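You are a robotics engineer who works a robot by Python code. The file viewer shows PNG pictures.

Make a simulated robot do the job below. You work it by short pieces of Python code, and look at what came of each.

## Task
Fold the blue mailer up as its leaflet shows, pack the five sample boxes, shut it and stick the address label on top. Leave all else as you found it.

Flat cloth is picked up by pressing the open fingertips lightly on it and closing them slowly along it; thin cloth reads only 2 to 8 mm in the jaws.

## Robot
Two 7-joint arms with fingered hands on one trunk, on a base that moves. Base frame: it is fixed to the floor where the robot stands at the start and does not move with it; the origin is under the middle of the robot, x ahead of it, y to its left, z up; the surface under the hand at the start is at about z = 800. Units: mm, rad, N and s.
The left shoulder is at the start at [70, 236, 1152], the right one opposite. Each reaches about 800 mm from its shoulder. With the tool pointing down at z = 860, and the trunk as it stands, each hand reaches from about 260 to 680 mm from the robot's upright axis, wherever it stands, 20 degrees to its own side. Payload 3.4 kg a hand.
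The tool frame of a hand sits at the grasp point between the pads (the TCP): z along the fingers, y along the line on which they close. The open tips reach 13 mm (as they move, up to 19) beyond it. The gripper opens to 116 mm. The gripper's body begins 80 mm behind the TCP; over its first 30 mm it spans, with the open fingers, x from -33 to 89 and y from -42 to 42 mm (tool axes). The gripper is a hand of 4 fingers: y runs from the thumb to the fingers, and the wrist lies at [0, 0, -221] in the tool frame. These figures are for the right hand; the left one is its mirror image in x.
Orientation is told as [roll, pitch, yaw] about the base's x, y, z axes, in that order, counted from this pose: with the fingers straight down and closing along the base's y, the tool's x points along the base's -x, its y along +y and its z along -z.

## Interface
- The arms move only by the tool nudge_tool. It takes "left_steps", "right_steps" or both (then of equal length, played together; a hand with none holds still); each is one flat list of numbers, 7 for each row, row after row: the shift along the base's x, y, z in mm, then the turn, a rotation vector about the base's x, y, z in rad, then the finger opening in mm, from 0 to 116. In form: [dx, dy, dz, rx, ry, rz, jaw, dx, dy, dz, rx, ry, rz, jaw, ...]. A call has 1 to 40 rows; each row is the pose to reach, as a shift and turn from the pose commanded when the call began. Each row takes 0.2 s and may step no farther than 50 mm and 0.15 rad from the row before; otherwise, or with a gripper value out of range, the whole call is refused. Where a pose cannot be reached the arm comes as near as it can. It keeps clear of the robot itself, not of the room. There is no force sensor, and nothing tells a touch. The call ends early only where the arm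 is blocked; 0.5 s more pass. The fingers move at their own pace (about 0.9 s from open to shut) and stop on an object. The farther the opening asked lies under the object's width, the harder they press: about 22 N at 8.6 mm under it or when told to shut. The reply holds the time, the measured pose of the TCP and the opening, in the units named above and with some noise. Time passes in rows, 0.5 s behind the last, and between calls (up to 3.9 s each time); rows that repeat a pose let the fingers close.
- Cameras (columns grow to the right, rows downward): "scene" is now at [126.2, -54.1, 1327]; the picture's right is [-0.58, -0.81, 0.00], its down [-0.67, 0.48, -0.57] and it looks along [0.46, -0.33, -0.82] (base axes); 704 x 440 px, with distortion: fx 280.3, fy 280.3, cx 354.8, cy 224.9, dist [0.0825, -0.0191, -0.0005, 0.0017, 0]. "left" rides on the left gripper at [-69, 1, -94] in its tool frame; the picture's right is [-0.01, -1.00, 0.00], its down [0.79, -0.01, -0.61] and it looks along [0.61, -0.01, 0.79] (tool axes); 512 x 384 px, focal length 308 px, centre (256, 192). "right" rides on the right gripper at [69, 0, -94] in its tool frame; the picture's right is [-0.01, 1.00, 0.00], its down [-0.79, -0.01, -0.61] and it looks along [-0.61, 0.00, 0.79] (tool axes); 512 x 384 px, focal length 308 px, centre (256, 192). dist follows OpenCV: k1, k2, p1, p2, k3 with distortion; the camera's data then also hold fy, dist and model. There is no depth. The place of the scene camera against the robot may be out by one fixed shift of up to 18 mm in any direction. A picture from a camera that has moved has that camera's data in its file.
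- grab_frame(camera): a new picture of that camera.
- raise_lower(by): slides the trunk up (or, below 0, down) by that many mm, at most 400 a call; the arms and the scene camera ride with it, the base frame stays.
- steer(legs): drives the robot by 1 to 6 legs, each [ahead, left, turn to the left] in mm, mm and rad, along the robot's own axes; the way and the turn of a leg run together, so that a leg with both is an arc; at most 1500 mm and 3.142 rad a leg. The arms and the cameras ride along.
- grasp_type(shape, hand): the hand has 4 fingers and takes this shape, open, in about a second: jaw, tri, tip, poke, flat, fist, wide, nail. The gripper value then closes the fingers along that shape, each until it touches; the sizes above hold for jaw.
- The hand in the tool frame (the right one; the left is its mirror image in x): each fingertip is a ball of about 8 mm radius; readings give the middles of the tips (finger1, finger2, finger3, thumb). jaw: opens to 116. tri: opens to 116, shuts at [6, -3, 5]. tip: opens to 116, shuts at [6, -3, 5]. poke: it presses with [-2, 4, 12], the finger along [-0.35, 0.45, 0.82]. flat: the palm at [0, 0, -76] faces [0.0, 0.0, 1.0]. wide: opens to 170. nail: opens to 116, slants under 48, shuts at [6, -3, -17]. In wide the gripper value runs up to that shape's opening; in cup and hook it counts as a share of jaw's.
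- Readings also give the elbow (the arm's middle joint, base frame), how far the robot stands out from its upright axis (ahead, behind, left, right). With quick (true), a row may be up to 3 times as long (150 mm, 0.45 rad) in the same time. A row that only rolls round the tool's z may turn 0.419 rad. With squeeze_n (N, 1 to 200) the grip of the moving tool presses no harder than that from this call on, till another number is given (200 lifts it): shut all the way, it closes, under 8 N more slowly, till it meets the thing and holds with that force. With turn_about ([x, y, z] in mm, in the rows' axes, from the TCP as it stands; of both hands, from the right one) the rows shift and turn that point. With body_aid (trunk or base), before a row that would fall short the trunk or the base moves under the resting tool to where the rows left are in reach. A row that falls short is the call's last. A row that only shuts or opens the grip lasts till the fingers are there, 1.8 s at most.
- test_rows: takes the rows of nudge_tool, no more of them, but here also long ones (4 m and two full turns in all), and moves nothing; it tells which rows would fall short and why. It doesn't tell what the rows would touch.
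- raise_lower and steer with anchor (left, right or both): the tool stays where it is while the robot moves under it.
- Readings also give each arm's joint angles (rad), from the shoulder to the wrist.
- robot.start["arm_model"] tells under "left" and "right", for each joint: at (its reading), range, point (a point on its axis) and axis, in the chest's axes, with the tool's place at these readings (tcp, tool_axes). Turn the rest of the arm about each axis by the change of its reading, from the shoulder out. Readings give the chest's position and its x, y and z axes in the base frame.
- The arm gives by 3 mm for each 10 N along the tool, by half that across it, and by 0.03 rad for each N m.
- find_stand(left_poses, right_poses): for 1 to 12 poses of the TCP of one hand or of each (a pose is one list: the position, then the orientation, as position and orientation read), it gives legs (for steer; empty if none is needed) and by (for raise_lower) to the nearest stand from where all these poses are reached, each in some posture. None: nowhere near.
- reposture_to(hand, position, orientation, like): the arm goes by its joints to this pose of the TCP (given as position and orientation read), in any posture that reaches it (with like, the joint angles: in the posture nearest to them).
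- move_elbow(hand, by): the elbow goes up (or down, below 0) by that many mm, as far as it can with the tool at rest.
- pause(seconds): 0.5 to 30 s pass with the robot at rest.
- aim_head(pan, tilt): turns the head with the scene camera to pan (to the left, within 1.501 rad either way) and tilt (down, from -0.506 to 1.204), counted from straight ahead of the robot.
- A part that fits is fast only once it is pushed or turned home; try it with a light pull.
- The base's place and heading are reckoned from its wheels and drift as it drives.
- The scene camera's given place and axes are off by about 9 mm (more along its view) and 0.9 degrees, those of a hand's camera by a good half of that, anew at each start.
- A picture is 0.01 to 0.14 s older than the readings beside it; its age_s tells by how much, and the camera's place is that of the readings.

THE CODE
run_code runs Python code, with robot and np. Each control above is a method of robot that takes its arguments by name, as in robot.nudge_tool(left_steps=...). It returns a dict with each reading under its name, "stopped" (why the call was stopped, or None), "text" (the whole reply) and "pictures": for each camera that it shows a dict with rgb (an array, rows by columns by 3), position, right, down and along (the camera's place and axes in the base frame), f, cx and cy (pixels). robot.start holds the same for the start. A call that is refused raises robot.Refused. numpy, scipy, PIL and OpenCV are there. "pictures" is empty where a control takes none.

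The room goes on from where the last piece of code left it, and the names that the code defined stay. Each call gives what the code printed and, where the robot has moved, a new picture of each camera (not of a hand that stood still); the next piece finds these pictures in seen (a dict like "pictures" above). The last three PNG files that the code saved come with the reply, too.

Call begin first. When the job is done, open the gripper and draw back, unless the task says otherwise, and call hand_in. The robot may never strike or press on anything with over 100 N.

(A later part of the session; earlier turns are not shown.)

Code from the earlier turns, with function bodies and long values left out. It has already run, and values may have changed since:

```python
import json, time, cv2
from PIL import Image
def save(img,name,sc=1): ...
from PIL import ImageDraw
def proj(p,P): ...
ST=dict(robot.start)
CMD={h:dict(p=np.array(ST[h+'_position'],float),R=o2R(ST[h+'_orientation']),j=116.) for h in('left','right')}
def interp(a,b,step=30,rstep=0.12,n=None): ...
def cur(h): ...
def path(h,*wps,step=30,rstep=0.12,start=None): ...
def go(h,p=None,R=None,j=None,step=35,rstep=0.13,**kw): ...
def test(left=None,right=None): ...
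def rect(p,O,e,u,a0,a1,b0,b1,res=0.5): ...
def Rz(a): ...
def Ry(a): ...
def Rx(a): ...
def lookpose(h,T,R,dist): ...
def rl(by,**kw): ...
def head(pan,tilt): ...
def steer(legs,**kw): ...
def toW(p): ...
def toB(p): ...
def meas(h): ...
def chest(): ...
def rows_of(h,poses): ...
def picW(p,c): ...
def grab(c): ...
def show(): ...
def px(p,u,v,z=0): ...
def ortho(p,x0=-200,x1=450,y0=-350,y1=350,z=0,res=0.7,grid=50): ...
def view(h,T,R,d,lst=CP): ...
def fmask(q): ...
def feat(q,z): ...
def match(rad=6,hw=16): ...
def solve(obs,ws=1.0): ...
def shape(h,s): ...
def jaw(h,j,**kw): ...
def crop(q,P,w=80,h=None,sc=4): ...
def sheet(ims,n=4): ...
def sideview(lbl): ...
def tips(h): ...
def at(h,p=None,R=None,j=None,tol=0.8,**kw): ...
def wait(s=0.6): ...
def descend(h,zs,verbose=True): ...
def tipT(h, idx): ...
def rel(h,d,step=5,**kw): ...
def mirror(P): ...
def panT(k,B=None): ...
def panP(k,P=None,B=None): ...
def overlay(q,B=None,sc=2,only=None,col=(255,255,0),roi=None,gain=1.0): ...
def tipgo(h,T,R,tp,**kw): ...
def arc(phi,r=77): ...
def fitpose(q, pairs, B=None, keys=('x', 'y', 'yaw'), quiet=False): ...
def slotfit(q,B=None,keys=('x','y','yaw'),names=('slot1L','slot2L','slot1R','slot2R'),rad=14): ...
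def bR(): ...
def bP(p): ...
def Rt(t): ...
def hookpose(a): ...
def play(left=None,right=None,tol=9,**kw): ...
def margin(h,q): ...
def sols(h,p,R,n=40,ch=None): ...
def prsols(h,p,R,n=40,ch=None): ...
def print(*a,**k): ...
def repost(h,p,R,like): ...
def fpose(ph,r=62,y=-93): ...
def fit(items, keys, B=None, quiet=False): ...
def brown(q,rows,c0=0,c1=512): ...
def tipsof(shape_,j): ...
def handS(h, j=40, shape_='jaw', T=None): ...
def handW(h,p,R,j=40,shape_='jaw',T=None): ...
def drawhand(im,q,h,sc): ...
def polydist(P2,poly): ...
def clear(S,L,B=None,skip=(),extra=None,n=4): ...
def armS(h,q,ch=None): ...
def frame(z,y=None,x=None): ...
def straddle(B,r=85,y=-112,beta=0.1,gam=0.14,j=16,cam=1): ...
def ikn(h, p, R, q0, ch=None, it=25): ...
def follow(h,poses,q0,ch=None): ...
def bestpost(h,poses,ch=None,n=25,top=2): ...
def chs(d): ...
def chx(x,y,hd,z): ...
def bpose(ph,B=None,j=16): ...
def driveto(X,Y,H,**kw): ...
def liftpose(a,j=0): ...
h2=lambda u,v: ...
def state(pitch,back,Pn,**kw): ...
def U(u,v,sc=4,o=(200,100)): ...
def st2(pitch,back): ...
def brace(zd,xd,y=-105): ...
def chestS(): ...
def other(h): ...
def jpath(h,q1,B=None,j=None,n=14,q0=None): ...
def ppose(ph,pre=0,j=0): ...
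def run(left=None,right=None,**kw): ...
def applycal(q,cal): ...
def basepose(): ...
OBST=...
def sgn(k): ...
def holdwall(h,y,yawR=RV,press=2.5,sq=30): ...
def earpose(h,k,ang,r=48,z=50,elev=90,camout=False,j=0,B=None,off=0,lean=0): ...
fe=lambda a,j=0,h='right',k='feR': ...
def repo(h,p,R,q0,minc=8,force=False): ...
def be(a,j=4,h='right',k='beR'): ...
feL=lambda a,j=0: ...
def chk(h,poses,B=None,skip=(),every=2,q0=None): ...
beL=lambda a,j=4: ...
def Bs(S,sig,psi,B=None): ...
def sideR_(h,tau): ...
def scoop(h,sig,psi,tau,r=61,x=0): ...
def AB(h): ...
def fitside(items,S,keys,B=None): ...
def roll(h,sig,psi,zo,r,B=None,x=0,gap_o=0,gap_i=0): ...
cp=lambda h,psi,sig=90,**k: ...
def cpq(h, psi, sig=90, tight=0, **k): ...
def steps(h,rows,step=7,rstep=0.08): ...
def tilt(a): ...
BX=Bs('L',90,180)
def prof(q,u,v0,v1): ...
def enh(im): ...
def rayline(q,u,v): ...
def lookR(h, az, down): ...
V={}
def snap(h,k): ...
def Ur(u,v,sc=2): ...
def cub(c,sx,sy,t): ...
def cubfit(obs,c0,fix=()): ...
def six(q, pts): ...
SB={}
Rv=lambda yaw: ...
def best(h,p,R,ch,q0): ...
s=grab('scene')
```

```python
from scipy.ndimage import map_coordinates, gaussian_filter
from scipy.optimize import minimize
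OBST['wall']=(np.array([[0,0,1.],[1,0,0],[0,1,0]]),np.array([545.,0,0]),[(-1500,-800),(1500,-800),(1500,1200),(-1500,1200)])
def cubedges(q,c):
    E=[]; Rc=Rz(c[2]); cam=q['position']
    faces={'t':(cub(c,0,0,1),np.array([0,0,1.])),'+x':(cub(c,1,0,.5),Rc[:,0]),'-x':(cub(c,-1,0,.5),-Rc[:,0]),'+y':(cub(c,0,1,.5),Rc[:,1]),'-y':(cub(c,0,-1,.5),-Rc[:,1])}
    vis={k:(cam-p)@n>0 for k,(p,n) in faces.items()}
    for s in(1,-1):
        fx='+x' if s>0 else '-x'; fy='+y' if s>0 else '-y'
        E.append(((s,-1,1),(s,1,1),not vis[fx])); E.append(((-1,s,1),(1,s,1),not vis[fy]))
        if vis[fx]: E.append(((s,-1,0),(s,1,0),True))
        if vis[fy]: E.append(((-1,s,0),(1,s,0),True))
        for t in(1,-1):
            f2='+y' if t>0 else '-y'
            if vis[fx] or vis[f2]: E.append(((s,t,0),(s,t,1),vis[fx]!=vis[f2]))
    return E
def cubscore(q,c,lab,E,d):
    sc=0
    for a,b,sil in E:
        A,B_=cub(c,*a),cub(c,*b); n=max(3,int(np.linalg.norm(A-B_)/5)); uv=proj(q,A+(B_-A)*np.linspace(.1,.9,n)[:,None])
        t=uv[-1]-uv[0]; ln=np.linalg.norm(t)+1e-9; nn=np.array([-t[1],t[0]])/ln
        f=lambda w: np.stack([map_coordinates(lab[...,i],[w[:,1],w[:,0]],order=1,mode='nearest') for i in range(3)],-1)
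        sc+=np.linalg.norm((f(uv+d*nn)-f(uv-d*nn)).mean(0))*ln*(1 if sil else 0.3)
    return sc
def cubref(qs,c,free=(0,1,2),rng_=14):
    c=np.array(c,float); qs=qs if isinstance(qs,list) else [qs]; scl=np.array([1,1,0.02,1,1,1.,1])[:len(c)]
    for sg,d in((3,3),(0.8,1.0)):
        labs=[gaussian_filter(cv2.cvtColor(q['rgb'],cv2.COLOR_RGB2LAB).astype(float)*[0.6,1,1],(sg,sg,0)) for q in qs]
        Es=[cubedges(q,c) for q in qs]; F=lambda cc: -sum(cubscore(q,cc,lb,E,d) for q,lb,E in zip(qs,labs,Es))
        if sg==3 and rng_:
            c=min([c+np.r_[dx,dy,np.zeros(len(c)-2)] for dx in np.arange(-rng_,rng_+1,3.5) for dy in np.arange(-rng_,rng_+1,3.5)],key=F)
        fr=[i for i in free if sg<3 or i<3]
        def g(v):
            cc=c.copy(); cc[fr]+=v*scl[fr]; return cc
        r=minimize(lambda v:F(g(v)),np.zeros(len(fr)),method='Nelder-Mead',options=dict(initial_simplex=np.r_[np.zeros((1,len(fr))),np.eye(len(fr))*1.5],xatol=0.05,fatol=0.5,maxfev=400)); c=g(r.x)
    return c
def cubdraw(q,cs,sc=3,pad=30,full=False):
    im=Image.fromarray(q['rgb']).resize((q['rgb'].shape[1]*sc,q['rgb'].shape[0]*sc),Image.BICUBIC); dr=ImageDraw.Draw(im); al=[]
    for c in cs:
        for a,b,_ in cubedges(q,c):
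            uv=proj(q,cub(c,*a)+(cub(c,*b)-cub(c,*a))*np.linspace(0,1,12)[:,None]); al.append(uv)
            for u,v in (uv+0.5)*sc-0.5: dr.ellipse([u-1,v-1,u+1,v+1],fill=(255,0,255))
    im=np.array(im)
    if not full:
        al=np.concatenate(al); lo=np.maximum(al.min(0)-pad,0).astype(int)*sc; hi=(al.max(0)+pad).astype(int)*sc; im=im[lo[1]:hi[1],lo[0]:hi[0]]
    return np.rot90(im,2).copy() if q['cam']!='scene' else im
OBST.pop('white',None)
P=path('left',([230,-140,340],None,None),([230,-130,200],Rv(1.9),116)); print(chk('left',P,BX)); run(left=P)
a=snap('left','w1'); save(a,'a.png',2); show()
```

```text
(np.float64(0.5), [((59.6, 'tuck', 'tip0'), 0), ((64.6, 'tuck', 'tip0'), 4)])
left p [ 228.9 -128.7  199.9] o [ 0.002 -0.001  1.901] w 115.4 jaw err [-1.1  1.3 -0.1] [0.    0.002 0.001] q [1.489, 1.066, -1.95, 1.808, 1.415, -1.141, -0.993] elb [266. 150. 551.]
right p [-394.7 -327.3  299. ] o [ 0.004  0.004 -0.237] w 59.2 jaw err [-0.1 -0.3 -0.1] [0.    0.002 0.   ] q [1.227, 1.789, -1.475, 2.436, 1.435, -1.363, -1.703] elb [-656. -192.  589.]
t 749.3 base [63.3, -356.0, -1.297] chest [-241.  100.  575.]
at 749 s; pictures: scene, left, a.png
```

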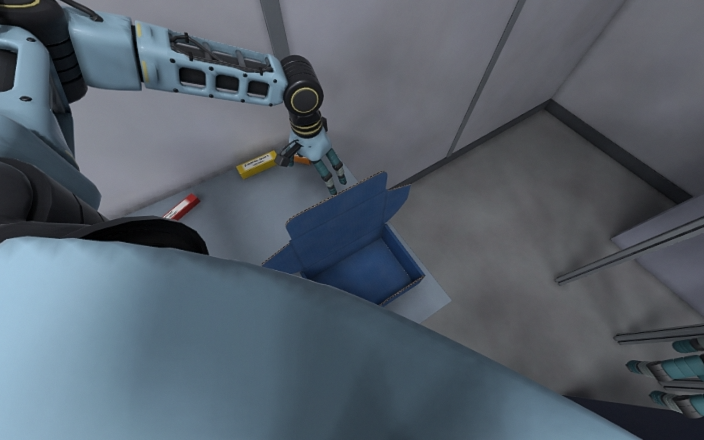

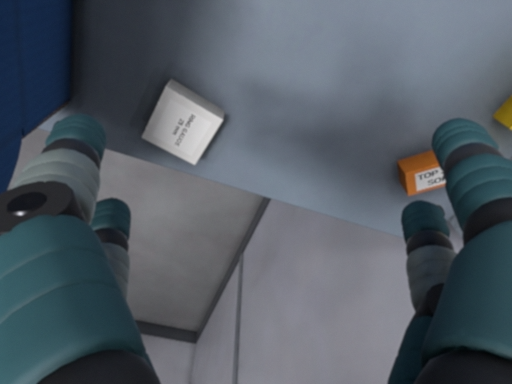

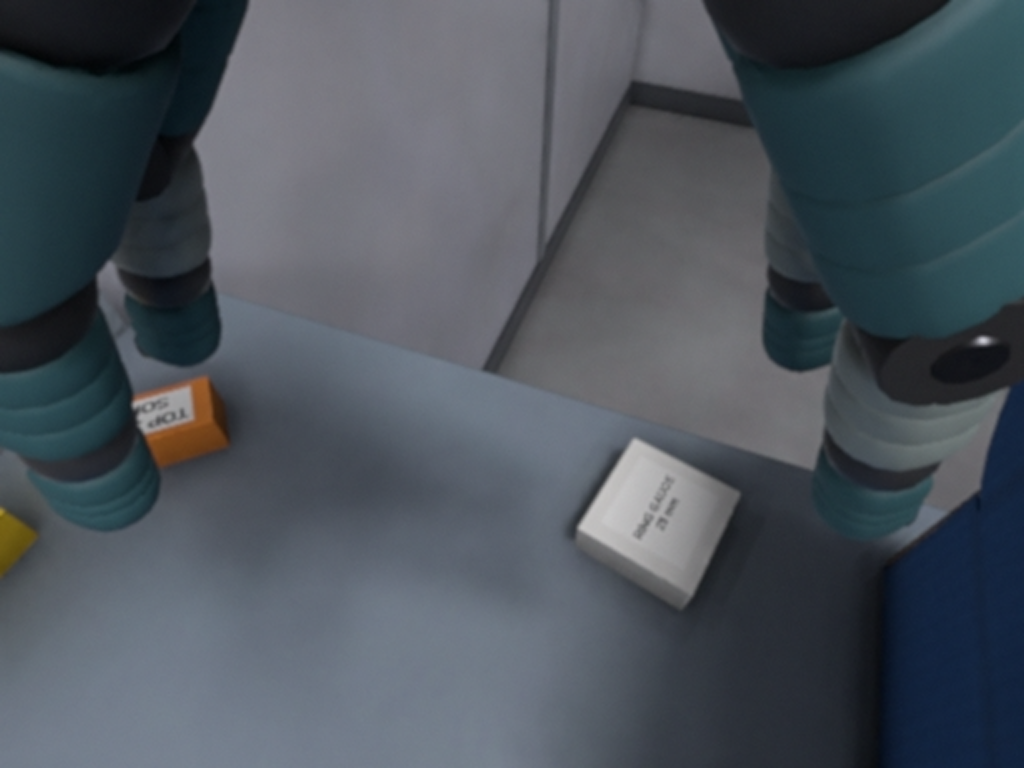

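```python
c,e=cubfit(six(V['w1'],[(636,437),(741,492),(693,594),(578,528),(574,542),(681,611)]),[190,-207,-0.3,62,62,22]); print(c.round(2),e)
c=cubref(V['w1'],c,free=range(6),rng_=0); print(c.round(2)); SB['white']=c
save(cubdraw(V['w1'],[c],4),'a.png')
yaw=c[2]+np.pi/2
P=path('left',([c[0],c[1],110],Rv(yaw),85),([c[0],c[1],17],None,85)); print(yaw,chk('left',P,BX,skip=('table',)))
print(test(left=P))
```

```text
[ 177.9  -211.51   -0.25   57.86   60.2    20.38] 0.9041522424742396
[ 178.3  -211.36   -0.24   58.69   60.58   20.  ]
1.3322586706046065 (np.float64(0.59), [((24.1, 'wingR', 'prox1'), 4), ((26.5, 'wingR', 'prox1'), 6)])
every row is in reach
left fingertips at the last pose, as now bent (base frame): [[342.0, -723.0, 812.0], [324.0, -757.0, 812.0], [439.0, -820.0, 812.0], [457.0, -788.0, 813.0]]
at 749 s; pictures: scene, a.png
```

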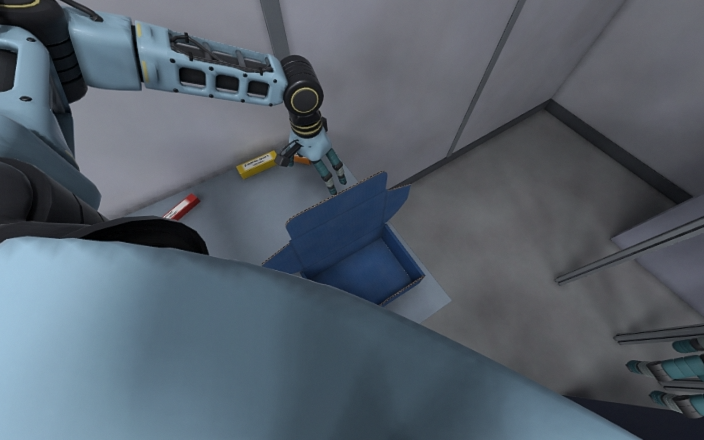

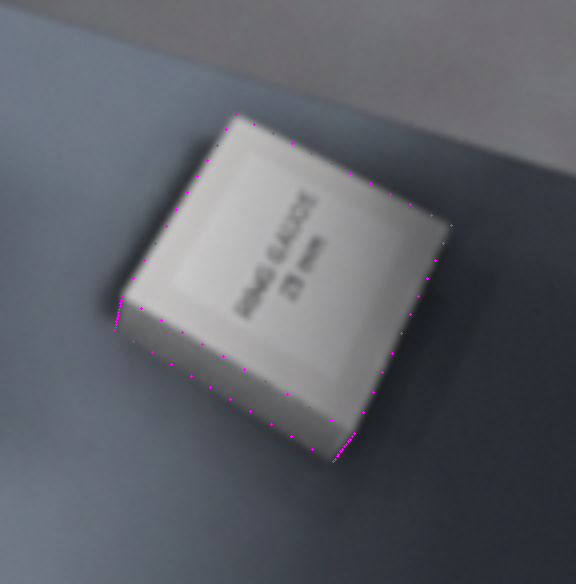

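```python
run(left=path('left',([c[0],c[1],90],Rv(yaw),85)))
a=snap('left','w2'); c2=cubref(V['w2'],c); print(c2.round(2)); save(cubdraw(V['w2'],[c2],2,full=True),'a.png'); show()
```

```text
[ 178.48 -211.57   -0.24   58.69   60.58   20.  ]
left p [ 177.3 -210.8   89.4] o [-0.003 -0.003  1.335] w 83.6 jaw err [-1.   0.6 -0.6] [ 0.002 -0.004  0.003] q [1.271, 0.59, -1.984, 1.333, 1.426, -0.956, -1.497] elb [224.  35. 488.]
right p [-393.7 -327.8  298.4] o [ 0.004  0.004 -0.237] w 59.2 jaw err [ 0.9 -0.9 -0.7] [0.    0.002 0.   ] q [1.234, 1.794, -1.468, 2.44, 1.445, -1.374, -1.705] elb [-660. -190.  582.]
t 751.4 base [63.3, -356.0, -1.297] chest [-244.   98.  572.]
at 751 s; pictures: scene, left, a.png
```

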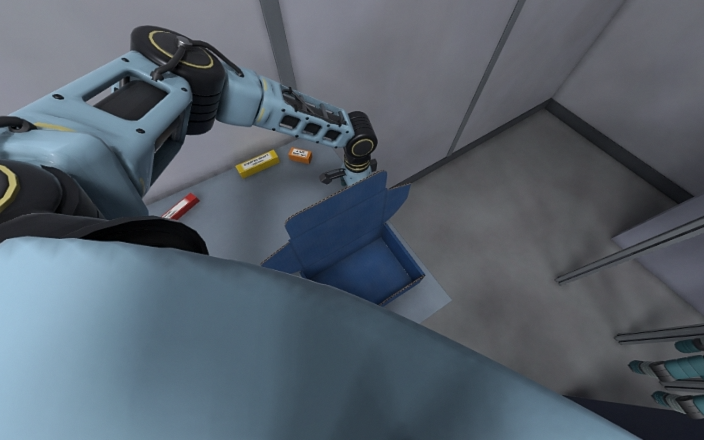

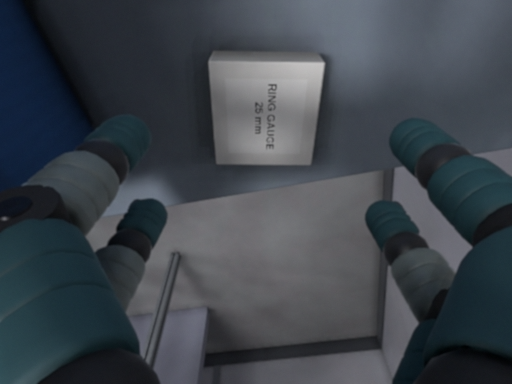

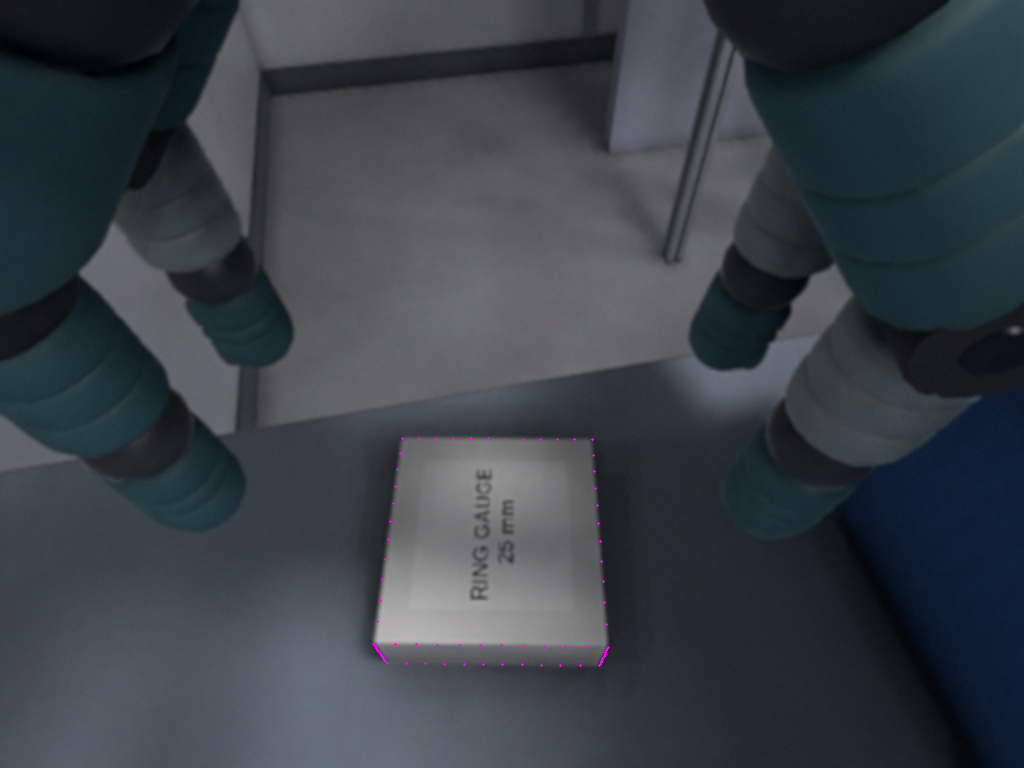

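```python
def grip(h,p,R,jo,z=16.5,sq=15,lift=60):
    at(h,[p[0],p[1],45],R,jo,step=25); go(h,[p[0],p[1],z+(CMD[h]['p'][2]-meas(h)[0][2])],step=12)
    print('down',meas(h)[0].round(1))
    jaw(h,0,squeeze_n=sq); wait(0.5); print('width',ST[h+'_width'] if h+'_width' in ST else None, np.round(tips(h),1).tolist())
    p0=CMD[h]['p'].copy(); play(**{h:path(h,(p0+[0,0,16],None,None),step=8)+path(h,(p0+[0,0,lift],None,None),step=22,start=(p0+[0,0,16],CMD[h]['R'],CMD[h]['j']))})
print([k for k in ST])
```

```text
['stopped', 'text', 'time', 'left_position', 'left_orientation', 'left_width', 'left_shape', 'left_fingertips', 'left_joint angles', 'left_elbow', 'right_position', 'right_orientation', 'right_width', 'right_shape', 'right_fingertips', 'right_joint angles', 'right_elbow', 'trunk travel left (down, up)', 'robot x, y, heading', 'stands out', 'chest position', 'chest axes', 'head pan, tilt']
at 751 s; pictures: none, as the robot has not moved
```

```python
SB['white']=c2
grip('left',c2,Rv(yaw),85,z=16.5,sq=15); show()
```

```text
down [ 178.1 -211.5   17.5]
width 52.3 [[150.3, -184.2, 13.0], [141.0, -221.8, 11.6], [207.0, -238.3, 13.0], [215.8, -201.2, 13.3]]
left p [ 179.6 -213.4   77.7] o [-0.003 -0.004  1.334] w 52.3 jaw err [ 1.2 -1.9  1.2] [ 0.003 -0.004  0.002] q [1.248, 0.559, -1.993, 1.278, 1.438, -0.932, -1.517] elb [218.  27. 483.]
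right p [-393.5 -327.6  298.6] o [ 0.004  0.004 -0.237] w 59.2 jaw err [ 1.1 -0.6 -0.5] [0.    0.002 0.   ] q [1.232, 1.794, -1.47, 2.44, 1.443, -1.37, -1.705] elb [-662. -190.  589.]
t 757.8 base [63.3, -356.0, -1.297] chest [-242.  100.  573.]
at 758 s; pictures: scene, left
```

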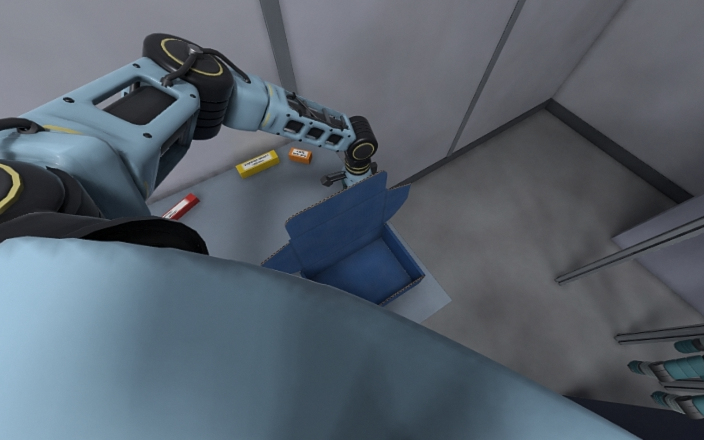

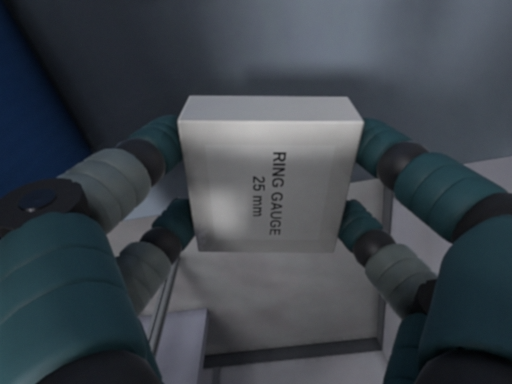

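```python
def putdown(h,xy,R,jo,z=17.5,up=70):
    at(h,[xy[0],xy[1],z+14],R,step=20); go(h,[xy[0],xy[1],z+(CMD[h]['p'][2]-meas(h)[0][2])],step=6); print('set',meas(h)[0].round(1))
    jaw(h,jo); wait(0.5); p0=CMD[h]['p'].copy(); go(h,p0+[0,0,up],step=20)
P=path('left',([250,-170,90],None,None),([260,100,80],Rv(2.6),None),([190,175,60],Rv(np.pi),None),step=25,rstep=0.1); print(chk('left',P,BX,skip=('table',)))
run(left=P)
putdown('left',(190,175),Rv(np.pi),76)
a=snap('left','w3'); c=cubref(V['w3'],np.r_[190,175,np.pi/2,SB['white'][3:]],free=range(6)); print(c.round(2)); SB['white']=c; save(cubdraw(V['w3'],[c],2,full=True),'a.png'); show()
```

```text
(np.float64(0.46), [((54.1, 'tuck', 'wrist'), 0), ((68.2, 'wingL', 'cam'), 22)])
set [189.3 174.6  17.5]
[189.94 176.54   1.58  58.62  60.52  20.5 ]
left p [188.8 176.   87.9] o [-0.003  0.001 -3.139] w 74.9 jaw err [-1.2  1.  -0.4] [ 0.003 -0.001  0.002] q [0.951, 1.742, -2.15, 2.15, 0.714, -0.599, 0.314] elb [217. 327. 571.]
right p [-394.  -327.5  298.9] o [ 0.002  0.004 -0.237] w 59.2 jaw err [ 0.6 -0.6 -0.2] [-0.001  0.002  0.   ] q [1.232, 1.789, -1.47, 2.435, 1.443, -1.372, -1.705] elb [-660. -193.  588.]
t 769.0 base [63.3, -356.0, -1.297] chest [-243.  103.  573.]
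at 769 s; pictures: scene, left, a.png
```

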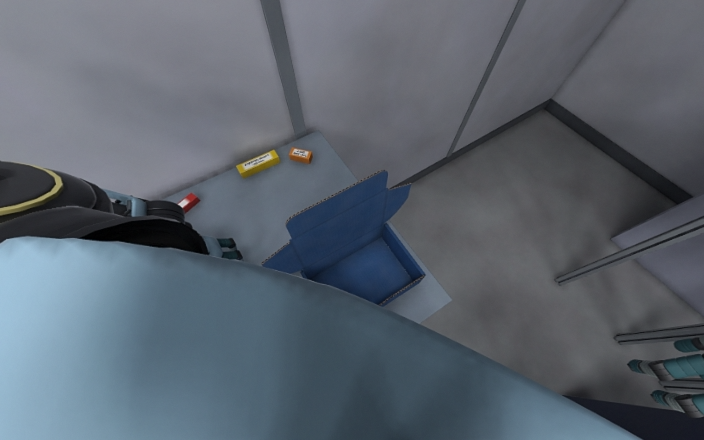

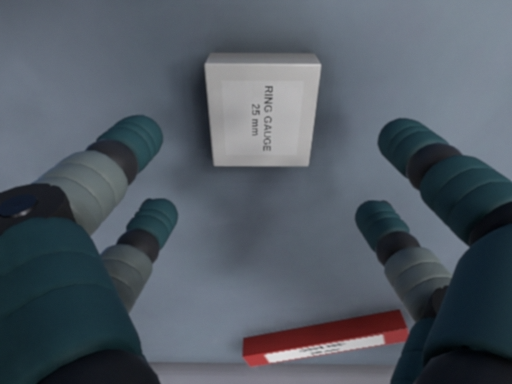

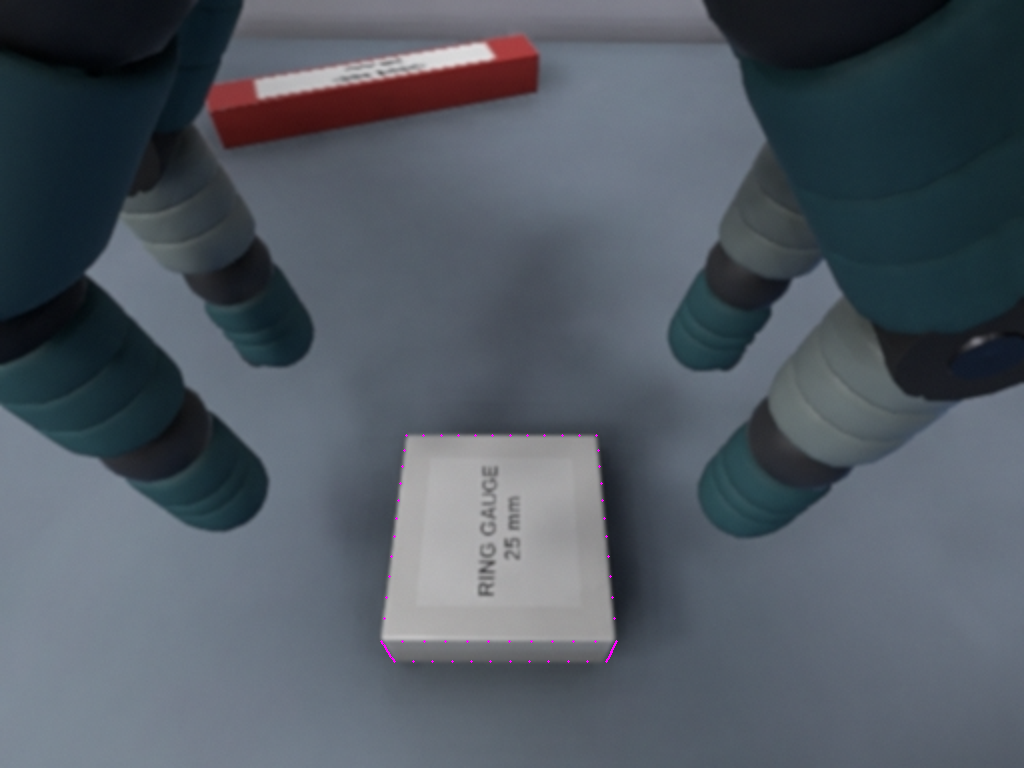

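```python
def chk(h,poses,B=None,skip=('table',),every=2,q0=None,ch=None):
    B=B or BX
    m,Q=follow(h,poses,ST[h+'_joint angles'] if q0 is None else q0,ch); oth=other(h); out=[]
    for i in list(range(0,len(poses),every))+[len(poses)-1]:
        S,L=handW(h,*poses[i]); A,LA=armS(h,Q[i],ch); k=LA!='upper'
        c1=clear(np.r_[S,A[k]],np.r_[L,LA[k]],B,skip=skip,extra=oth,n=1)[0]; c2=clear(A[~k],LA[~k],B,skip=skip,n=1)[0]
        out.append((min(c1,c2),i))
    return round(float(m),2),sorted(out)[:2]
P=path('left',([330,30,310],Rv(2.4),116)); print(chk('left',P)); run(left=P)
rl(-170); show()
a=snap('left','yo2')
for k in('yellow','orange'): SB[k]=cubref(V['yo2'],SB[k]); print(k,SB[k].round(2))
save(cubdraw(V['yo2'],[SB['yellow'],SB['orange']],2,full=True),'a.png')
```

```text
(0.29, [((65.4, 'wingL', 'cam'), 0), ((84.2, 'wingL', 'cam'), 2)])
left p [329.3  28.4 139.2] o [-0.001  0.     2.396] w 114.3 jaw err [0. 0. 0.] [0. 0. 0.] q [1.196, 1.723, -1.367, 2.004, 1.548, -1.395, -0.991] elb [227. 312. 417.]
right p [-394.1 -326.2  128.6] o [ 0.002  0.004 -0.237] w 59.2 jaw err [0. 0. 0.] [0. 0. 0.] q [1.264, 1.789, -1.503, 2.438, 1.436, -1.375, -1.703] elb [-660. -192.  415.]
t 774.4 base [63.3, -356.0, -1.297] chest [-242.  102.  404.]
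yellow [484.71 -42.94   1.53 127.51  31.86  26.36]
orange [ 442.8  -173.05    0.71   67.73   33.4    23.59]
at 775 s; pictures: scene, right, left, a.png
```

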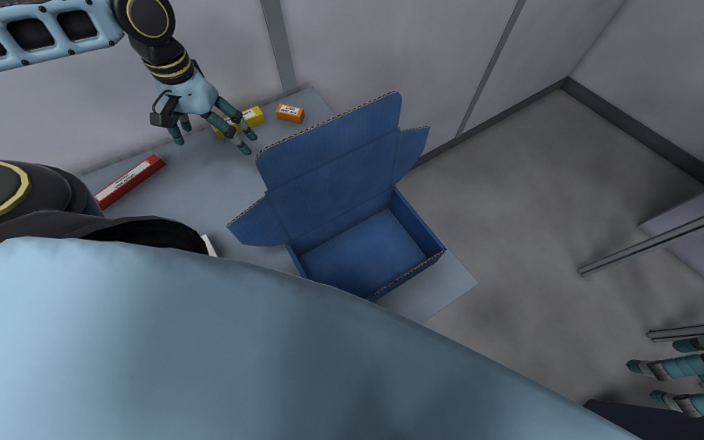

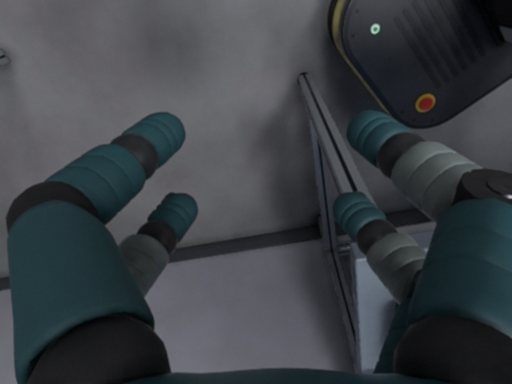

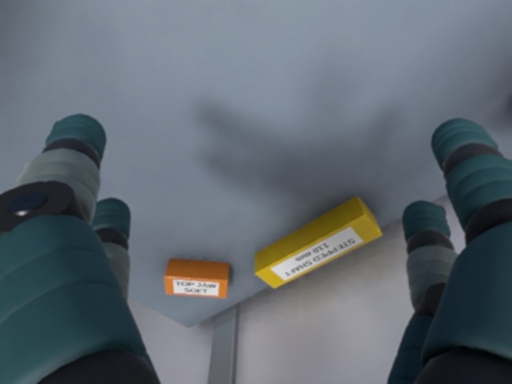

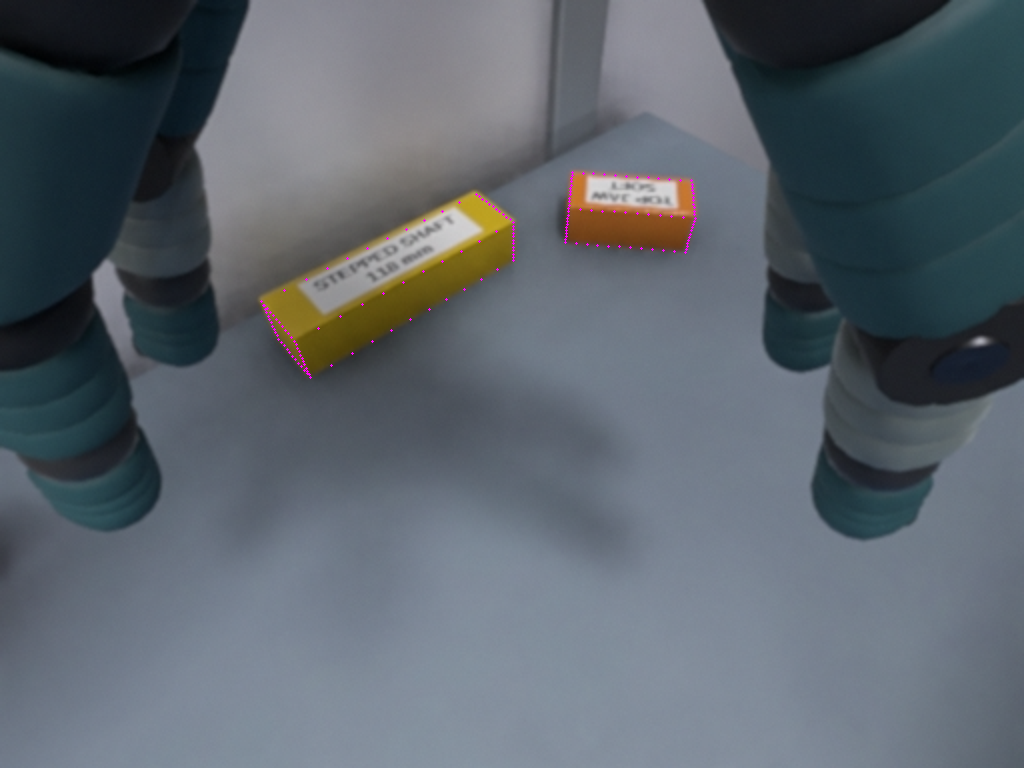

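```python
q=V['yo2']
for k in('yellow','orange'): SB[k]=cubref(q,SB[k],free=range(6),rng_=0); print(k,SB[k].round(2))
print('back edge',[px(q,*Ur(u,v),0).round(1) for u,v in[(140,375),(240,322),(540,163),(648,112)]])
OBST['wall'][1][0]=539
c=SB['yellow']; G=c[:2]+[-27,0]
P=path('left',([G[0],G[1],90],Rv(c[2]),100),([G[0],G[1],19],None,100),([None,None,None][0],None,32)); print(chk('left',P)); print(test(left=P)[:300])
c=SB['orange']
for yw in(c[2],c[2]+np.pi):
    P=path('left',([c[0]-20,c[1]+20,90],Rv(yw),56),([c[0],c[1],18],None,56)); print(chk('left',P)); print(test(left=P)[:400])
```

```text
yellow [483.99 -41.91   1.52 127.25  30.23  30.38]
orange [ 442.02 -172.14    0.71   68.08   30.25   24.36]
back edge [array([526.7,  80.8,   0. ]), array([525.9,  29. ,   0. ]), array([ 522.7, -181.7,    0. ]), array([ 515.7, -281.4,    0. ])]
(0.6, [((10.7, 'wall', 'prox3'), 8), ((10.7, 'wall', 'prox3'), 10)])
every row is in reach
left fingertips at the last pose, as now bent (base frame): [[646.0, -643.0, 814.0], [634.0, -679.0, 814.0], [760.0, -719.0, 813.0], [771.0, -683.0, 814.0]]
(-0.19, [((18.6, 'wall', 'cam'), 17), ((25.3, 'wall', 'cam'), 16)])
left hand would fall short: row 18 (row 18: joint 7 at its end (1 is at the shoulder); short by 27.0 mm and 0.0 rad; another posture of the arm reaches the last pose; with body_aid the robot looks for a place from which the rows are in reach)
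left fingertips at the last pose, as now bent (base frame): [[643.0, -735.0, 813.0], [609.0, -751.0, 813.0], [666.0, -870.0, 812.0], [700.0, -854.0, 813.0]]
(-0.01, [((31.3, 'tuck', 'upper'), 15), ((42.5, 'wall', 'prox1'), 14)])
every row is in reach
left fingertips at the last pose, as now bent (base frame): [[666.0, -870.0, 813.0], [701.0, -854.0, 813.0], [643.0, -735.0, 812.0], [610.0, -751.0, 813.0]]
at 775 s; pictures: scene
```

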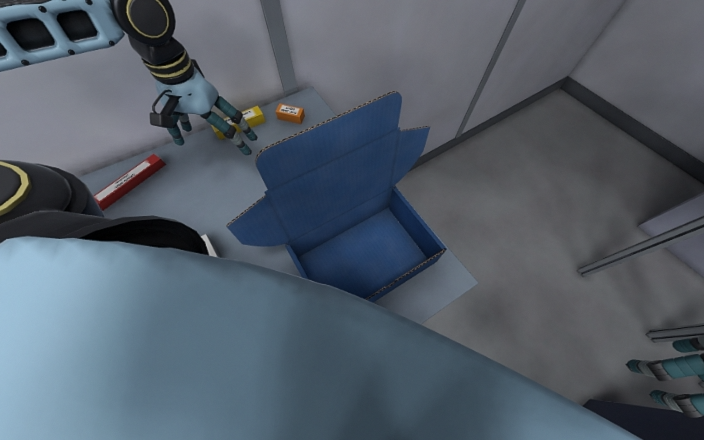

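```python
c=SB['yellow']; G=c[:2]+[-28,0]
run(left=path('left',([G[0]-15,G[1],95],Rv(c[2]),100),([G[0],G[1],85],None,100),step=25))
a=snap('left','y2'); c2=cubref([V['y2'],V['yo2']],c,free=range(6),rng_=0); print(c2.round(2)); c2=cubref(V['y2'],c2,rng_=0); print(c2.round(2)); save(cubdraw(V['y2'],[c2],2,full=True),'a.png'); show()
```

```text
[487.47 -42.35   1.53 127.52  30.78  27.29]
[487.6  -41.48   1.53 127.52  30.78  27.29]
left p [456.4 -40.8  84.6] o [-0.001 -0.003  1.528] w 99.7 jaw err [ 0.4  1.1 -0.4] [ 0.003 -0.001  0.004] q [1.166, 1.225, -1.332, 1.187, 1.497, -1.389, -2.197] elb [267. 192. 366.]
right p [-392.7 -327.8  128.3] o [ 0.004  0.004 -0.237] w 59.2 jaw err [ 1.4 -1.6 -0.3] [ 0.002 -0.    -0.   ] q [1.262, 1.789, -1.504, 2.436, 1.435, -1.374, -1.705] elb [-659. -194.  417.]
t 777.8 base [63.3, -356.0, -1.297] chest [-240.  102.  404.]
at 778 s; pictures: scene, left, a.png
```

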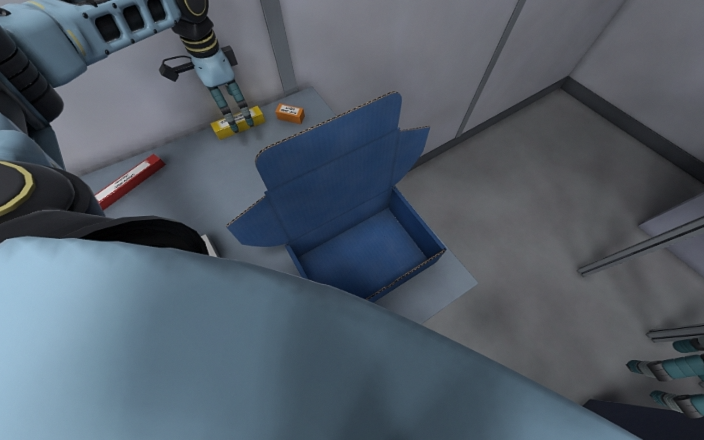

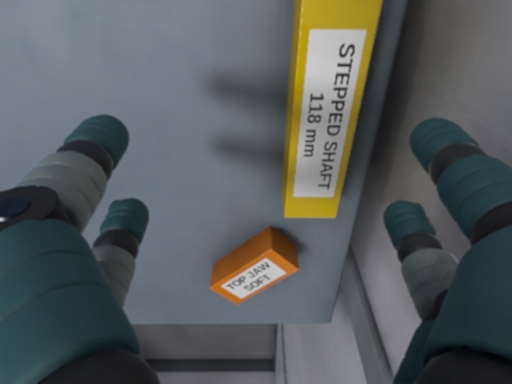

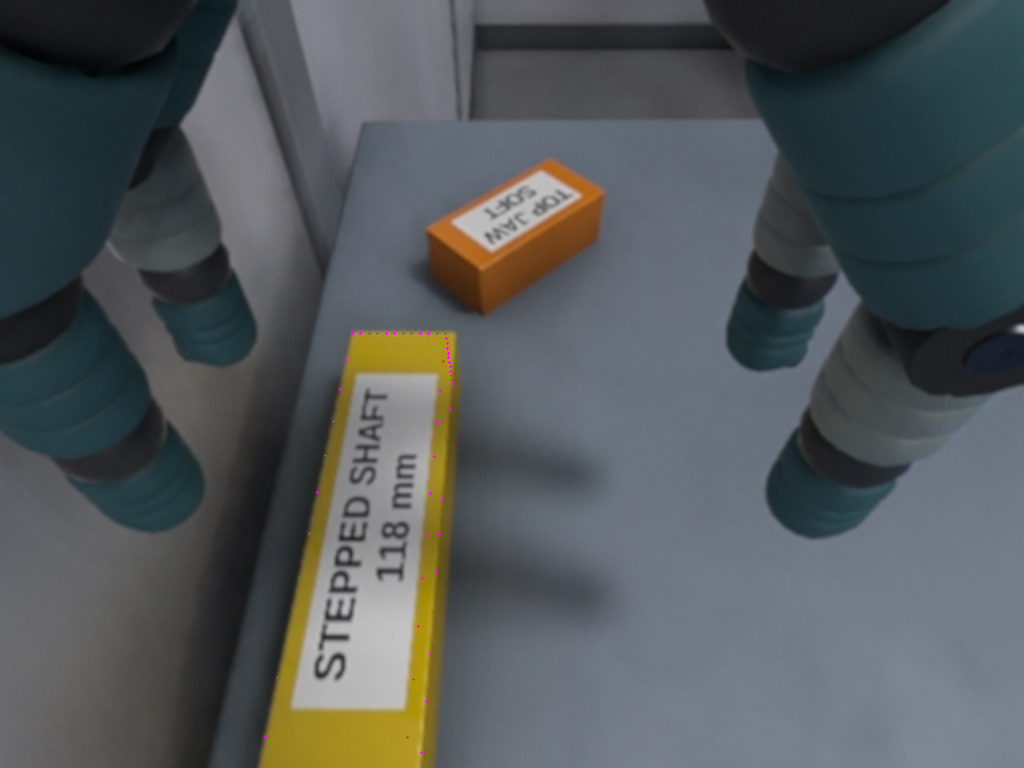

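```python
SB['yellow']=c2; R=Rv(c2[2]); n=Rz(c2[2])@[0,-1,0]; print(n)
G=np.r_[c2[:2],0]-28.5*n
at('left',G+[0,0,45],R,100,step=20); go('left',CMD['left']['p']+[0,0,-28],step=10); print(meas('left')[0].round(1))
rel('left',-32*n,step=6)
rel('left',26*n+[0,0,0],step=13)
a=snap('left','y3'); save(a,'a.png',2); print(meas('left')[0].round(1))
c3=cubref(V['y3'],c2+np.r_[-26*n[:2],0,0,0,0],rng_=7); print(c3.round(2))
```

```text
[ 0.999 -0.044  0.   ]
[458.2 -39.4  15.3]
[451.1 -39.6  15.5]
[455.83 -44.58   1.54 127.52  30.78  27.29]
at 784 s; pictures: scene, left, a.png
```

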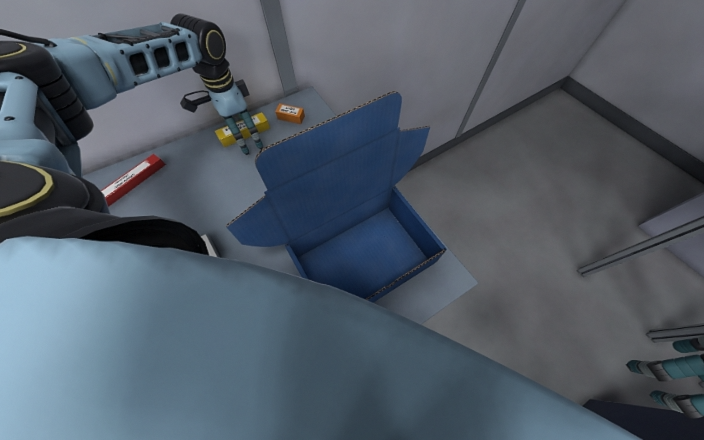

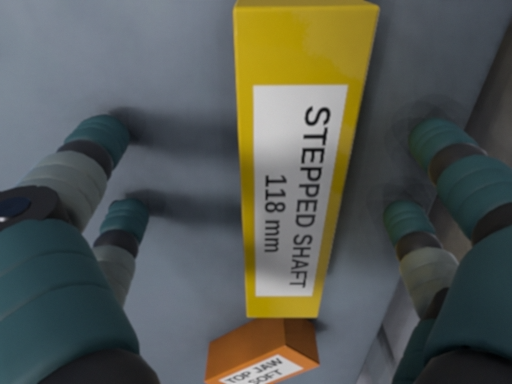

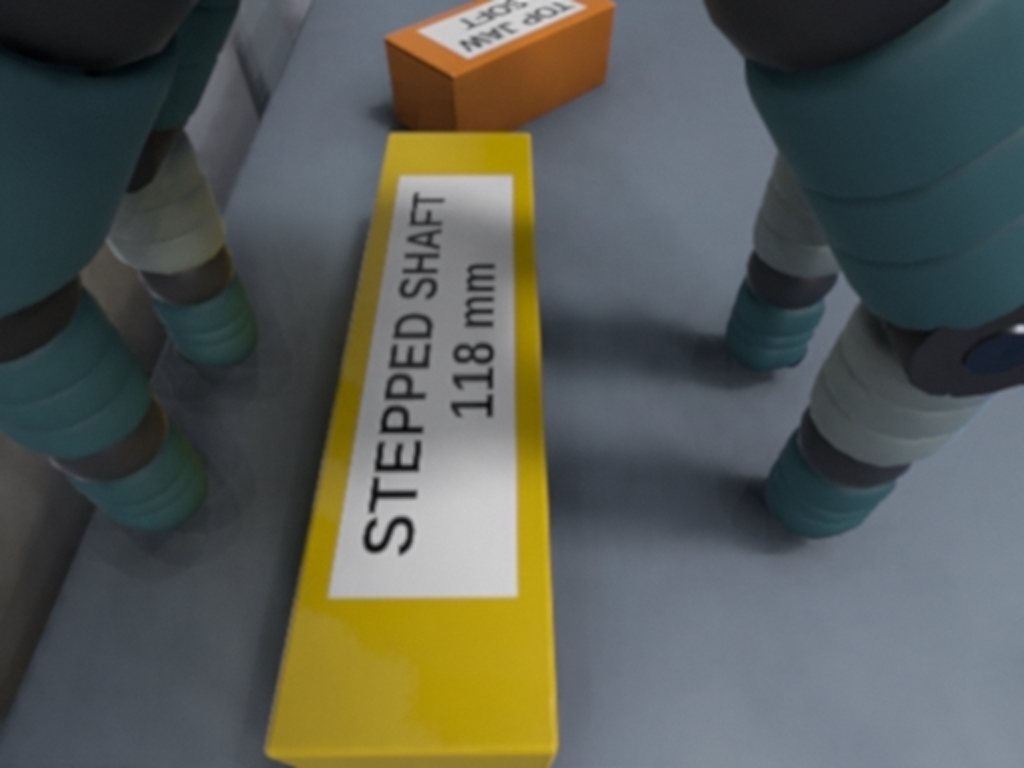

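```python
print([px(V['y3'],*Ur(u,v),27.3).round(1) for u,v in[(388,131),(530,132),(557,752),(266,752)]])
rel('left',[8,-1,4.5]); go('left',j=55); jaw('left',0,squeeze_n=18); wait(0.5); print(ST['left_width'],meas('left')[0].round(1)); zg=meas('left')[0][2]
rel('left',[0,0,16],step=8); rel('left',[-30,10,44],step=20)
a=snap('left','y4'); save(a,'a.png',2)
P=path('left',([330,150,85],Rv(2.4),None),([220,345,70],Rv(np.pi),None),step=25,rstep=0.1); print(chk('left',P)); print(test(left=P)[:300]); show()
```

```text
[array([ 473.4, -109.4,   27.3]), array([ 438.9, -107.8,   27.3]), array([442.7,  22.2,  27.3]), array([476.5,  21. ,  27.3])]
29.2 [459.8 -40.4  20.7]
(0.03, [((66.1, 'wall', 'wrist'), 0), ((87.9, 'wall', 'prox2'), 2)])
every row is in reach
left fingertips at the last pose, as now bent (base frame): [[550.0, -262.0, 866.0], [587.0, -272.0, 866.0], [598.0, -229.0, 866.0], [561.0, -220.0, 866.0]]
left p [429.2 -31.5  83.6] o [-0.    -0.001  1.53 ] w 29.2 jaw err [-1.9 -0.5  2.1] [ 0.001 -0.     0.004] q [1.086, 1.316, -1.278, 1.37, 1.487, -1.375, -2.103] elb [265. 220. 365.]
right p [-392.4 -327.7  128.3] o [ 0.002  0.004 -0.237] w 59.2 jaw err [ 1.7 -1.5 -0.3] [0. 0. 0.] q [1.262, 1.789, -1.504, 2.436, 1.435, -1.374, -1.705] elb [-660. -191.  415.]
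t 791.4 base [63.3, -356.0, -1.297] chest [-240.  102.  404.]
at 791 s; pictures: scene, left, a.png
```

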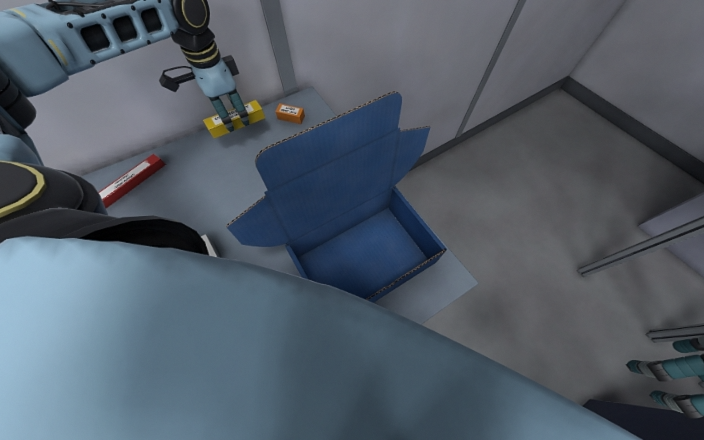

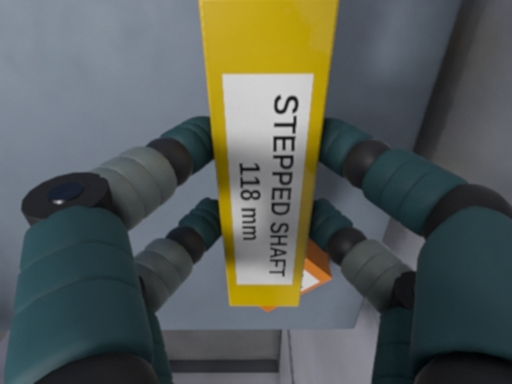

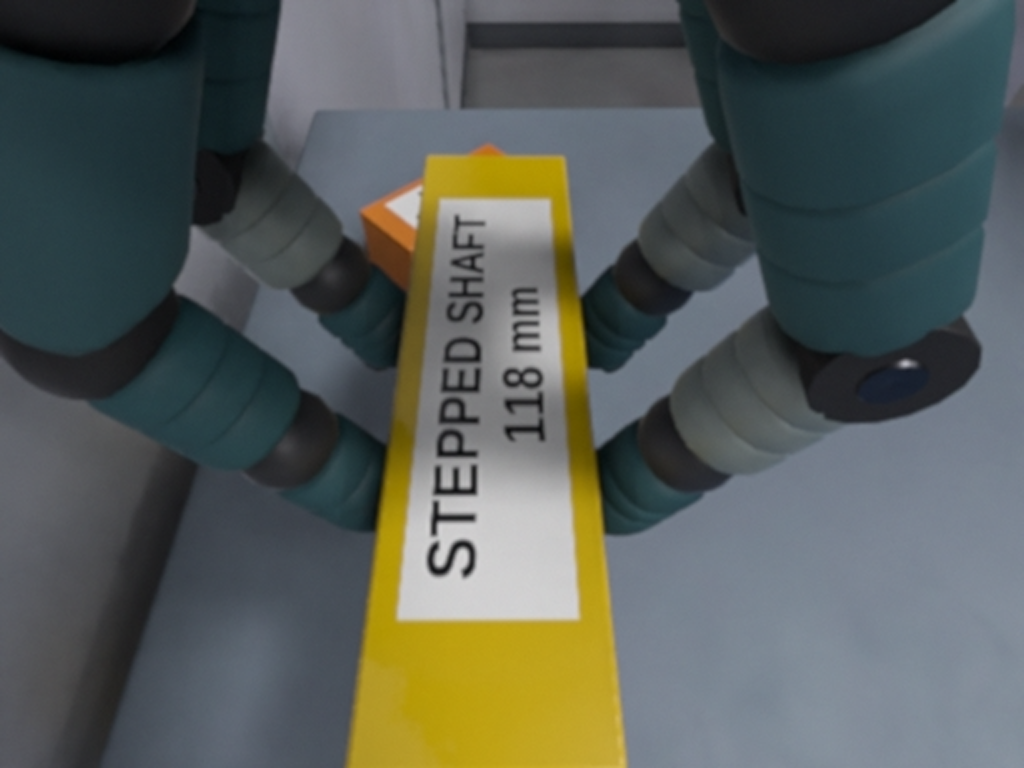

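```python
run(left=path('left',([330,150,85],Rv(2.4),None),([205,350,70],Rv(np.pi),None),step=25,rstep=0.1))
putdown('left',(205,350),Rv(np.pi),50,z=zg+0.5); show()
a=snap('left','y5'); c=cubref(V['y5'],np.r_[205,350,0,SB['yellow'][3:]],free=range(6)); print(c.round(2)); SB['yellow']=c; save(cubdraw(V['y5'],[c],2,full=True),'a.png')
c=cubref([V['y2'],V['yo2']],SB['orange'],free=range(6),rng_=0); print(c.round(2)); SB['orange']=c
yw=c[2]+np.pi
P=path('left',([330,60,110],Rv(3.5),56),([c[0]-8,c[1]+8,85],Rv(yw),56)); print(chk('left',P)); print(test(left=P)[:300])
```

```text
set [204.4 350.6  21.3]
left p [204.3 351.7  91.8] o [-0.001  0.003 -3.134] w 50.3 jaw err [-0.7  1.7  0.3] [ 0.001 -0.003  0.007] q [0.356, 2.56, -1.88, 2.281, 2.436, -0.271, -1.676] elb [104. 321. 599.]
right p [-393.9 -325.1  128.8] o [ 0.002  0.004 -0.237] w 59.2 jaw err [0.2 1.1 0.2] [0. 0. 0.] q [1.241, 1.787, -1.477, 2.435, 1.442, -1.374, -1.705] elb [-661. -191.  414.]
t 802.3 base [63.3, -356.1, -1.297] chest [-242.  102.  403.]
[187.49 352.78   0.02 132.    29.72  27.47]
[ 442.59 -172.31    0.72   68.44   32.71   24.02]
(-0.32, [((42.9, 'wall', 'prox1'), 19), ((55.7, 'wall', 'prox1'), 18)])
every row is in reach
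left fingertips at the last pose, as now bent (base frame): [[649.0, -829.0, 881.0], [683.0, -812.0, 880.0], [653.0, -753.0, 880.0], [619.0, -770.0, 881.0]]
at 803 s; pictures: scene, left, a.png
```

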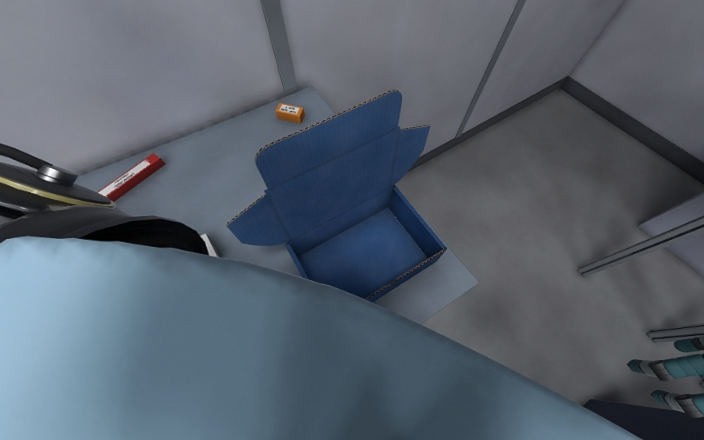

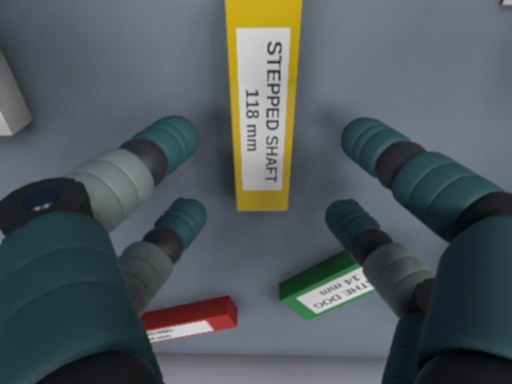

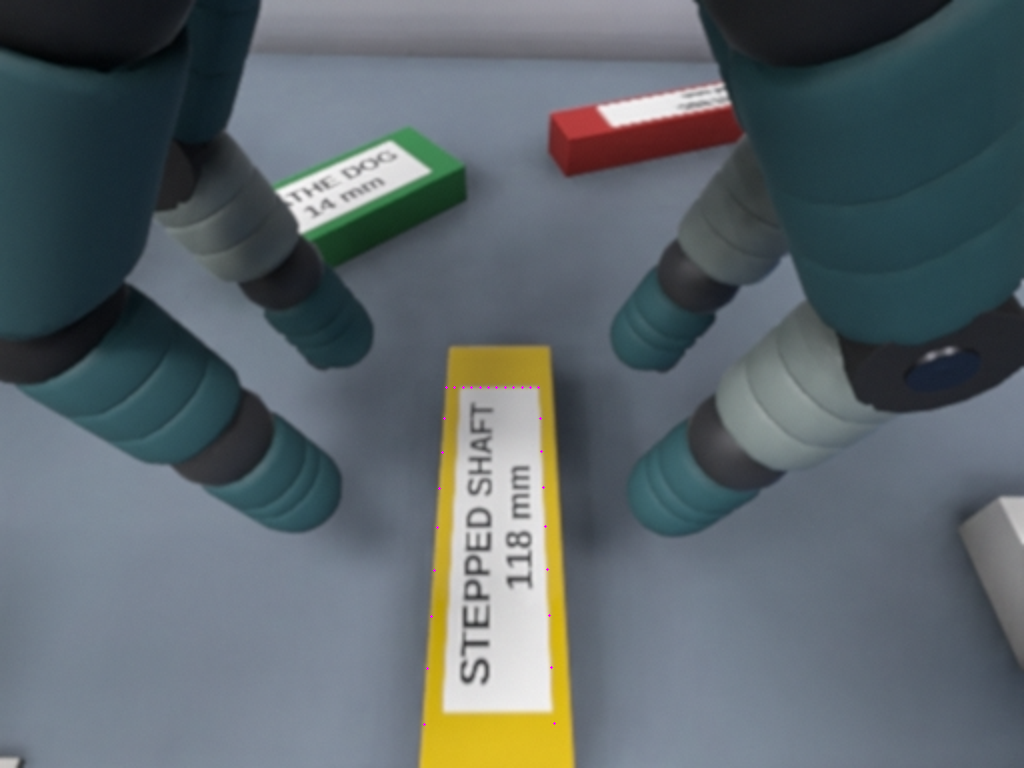

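```python
SB['yellow']=np.array([207,352,0.0,127.5,31,29])
run(left=path('left',([340,120,110],Rv(3.2),56),step=25,rstep=0.1)); show()
P=path('left',([c[0]-8,c[1]+8,85],Rv(yw),56),step=25,rstep=0.1); print(chk('left',P)); print(test(left=P)[:300])
P=path('left',([c[0]-8,c[1]+8,85],Rv(yw),56),([c[0],c[1],18],None,None),step=25,rstep=0.1); print(chk('left',P)); print(test(left=P)[:300])
```

```text
left p [340.9 119.9 108.8] o [ 0.004  0.002 -3.083] w 55.3 jaw err [ 0.9 -0.1 -1.2] [-0.004 -0.002 -0.   ] q [-0.094, 2.334, -0.808, 2.037, 2.258, -0.583, -0.698] elb [197. 243. 574.]
right p [-392.7 -325.8  129.4] o [ 0.004  0.004 -0.237] w 59.2 jaw err [1.4 0.4 0.8] [ 0.002 -0.    -0.   ] q [1.243, 1.787, -1.477, 2.435, 1.443, -1.375, -1.705] elb [-661. -191.  414.]
t 806.1 base [63.3, -356.0, -1.297] chest [-242.  102.  403.]
(-0.31, [((42.9, 'wall', 'prox1'), 12), ((42.9, 'wall', 'prox1'), 12)])
every row is in reach
left fingertips at the last pose, as now bent (base frame): [[650.0, -831.0, 881.0], [684.0, -815.0, 880.0], [652.0, -751.0, 880.0], [618.0, -768.0, 881.0]]
(-0.62, [((34.9, 'wall', 'prox1'), 15), ((37.6, 'wall', 'prox1'), 14)])
every row is in reach
left fingertips at the last pose, as now bent (base frame): [[656.0, -841.0, 814.0], [690.0, -825.0, 813.0], [658.0, -760.0, 813.0], [624.0, -777.0, 814.0]]
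at 806 s; pictures: scene, left
```

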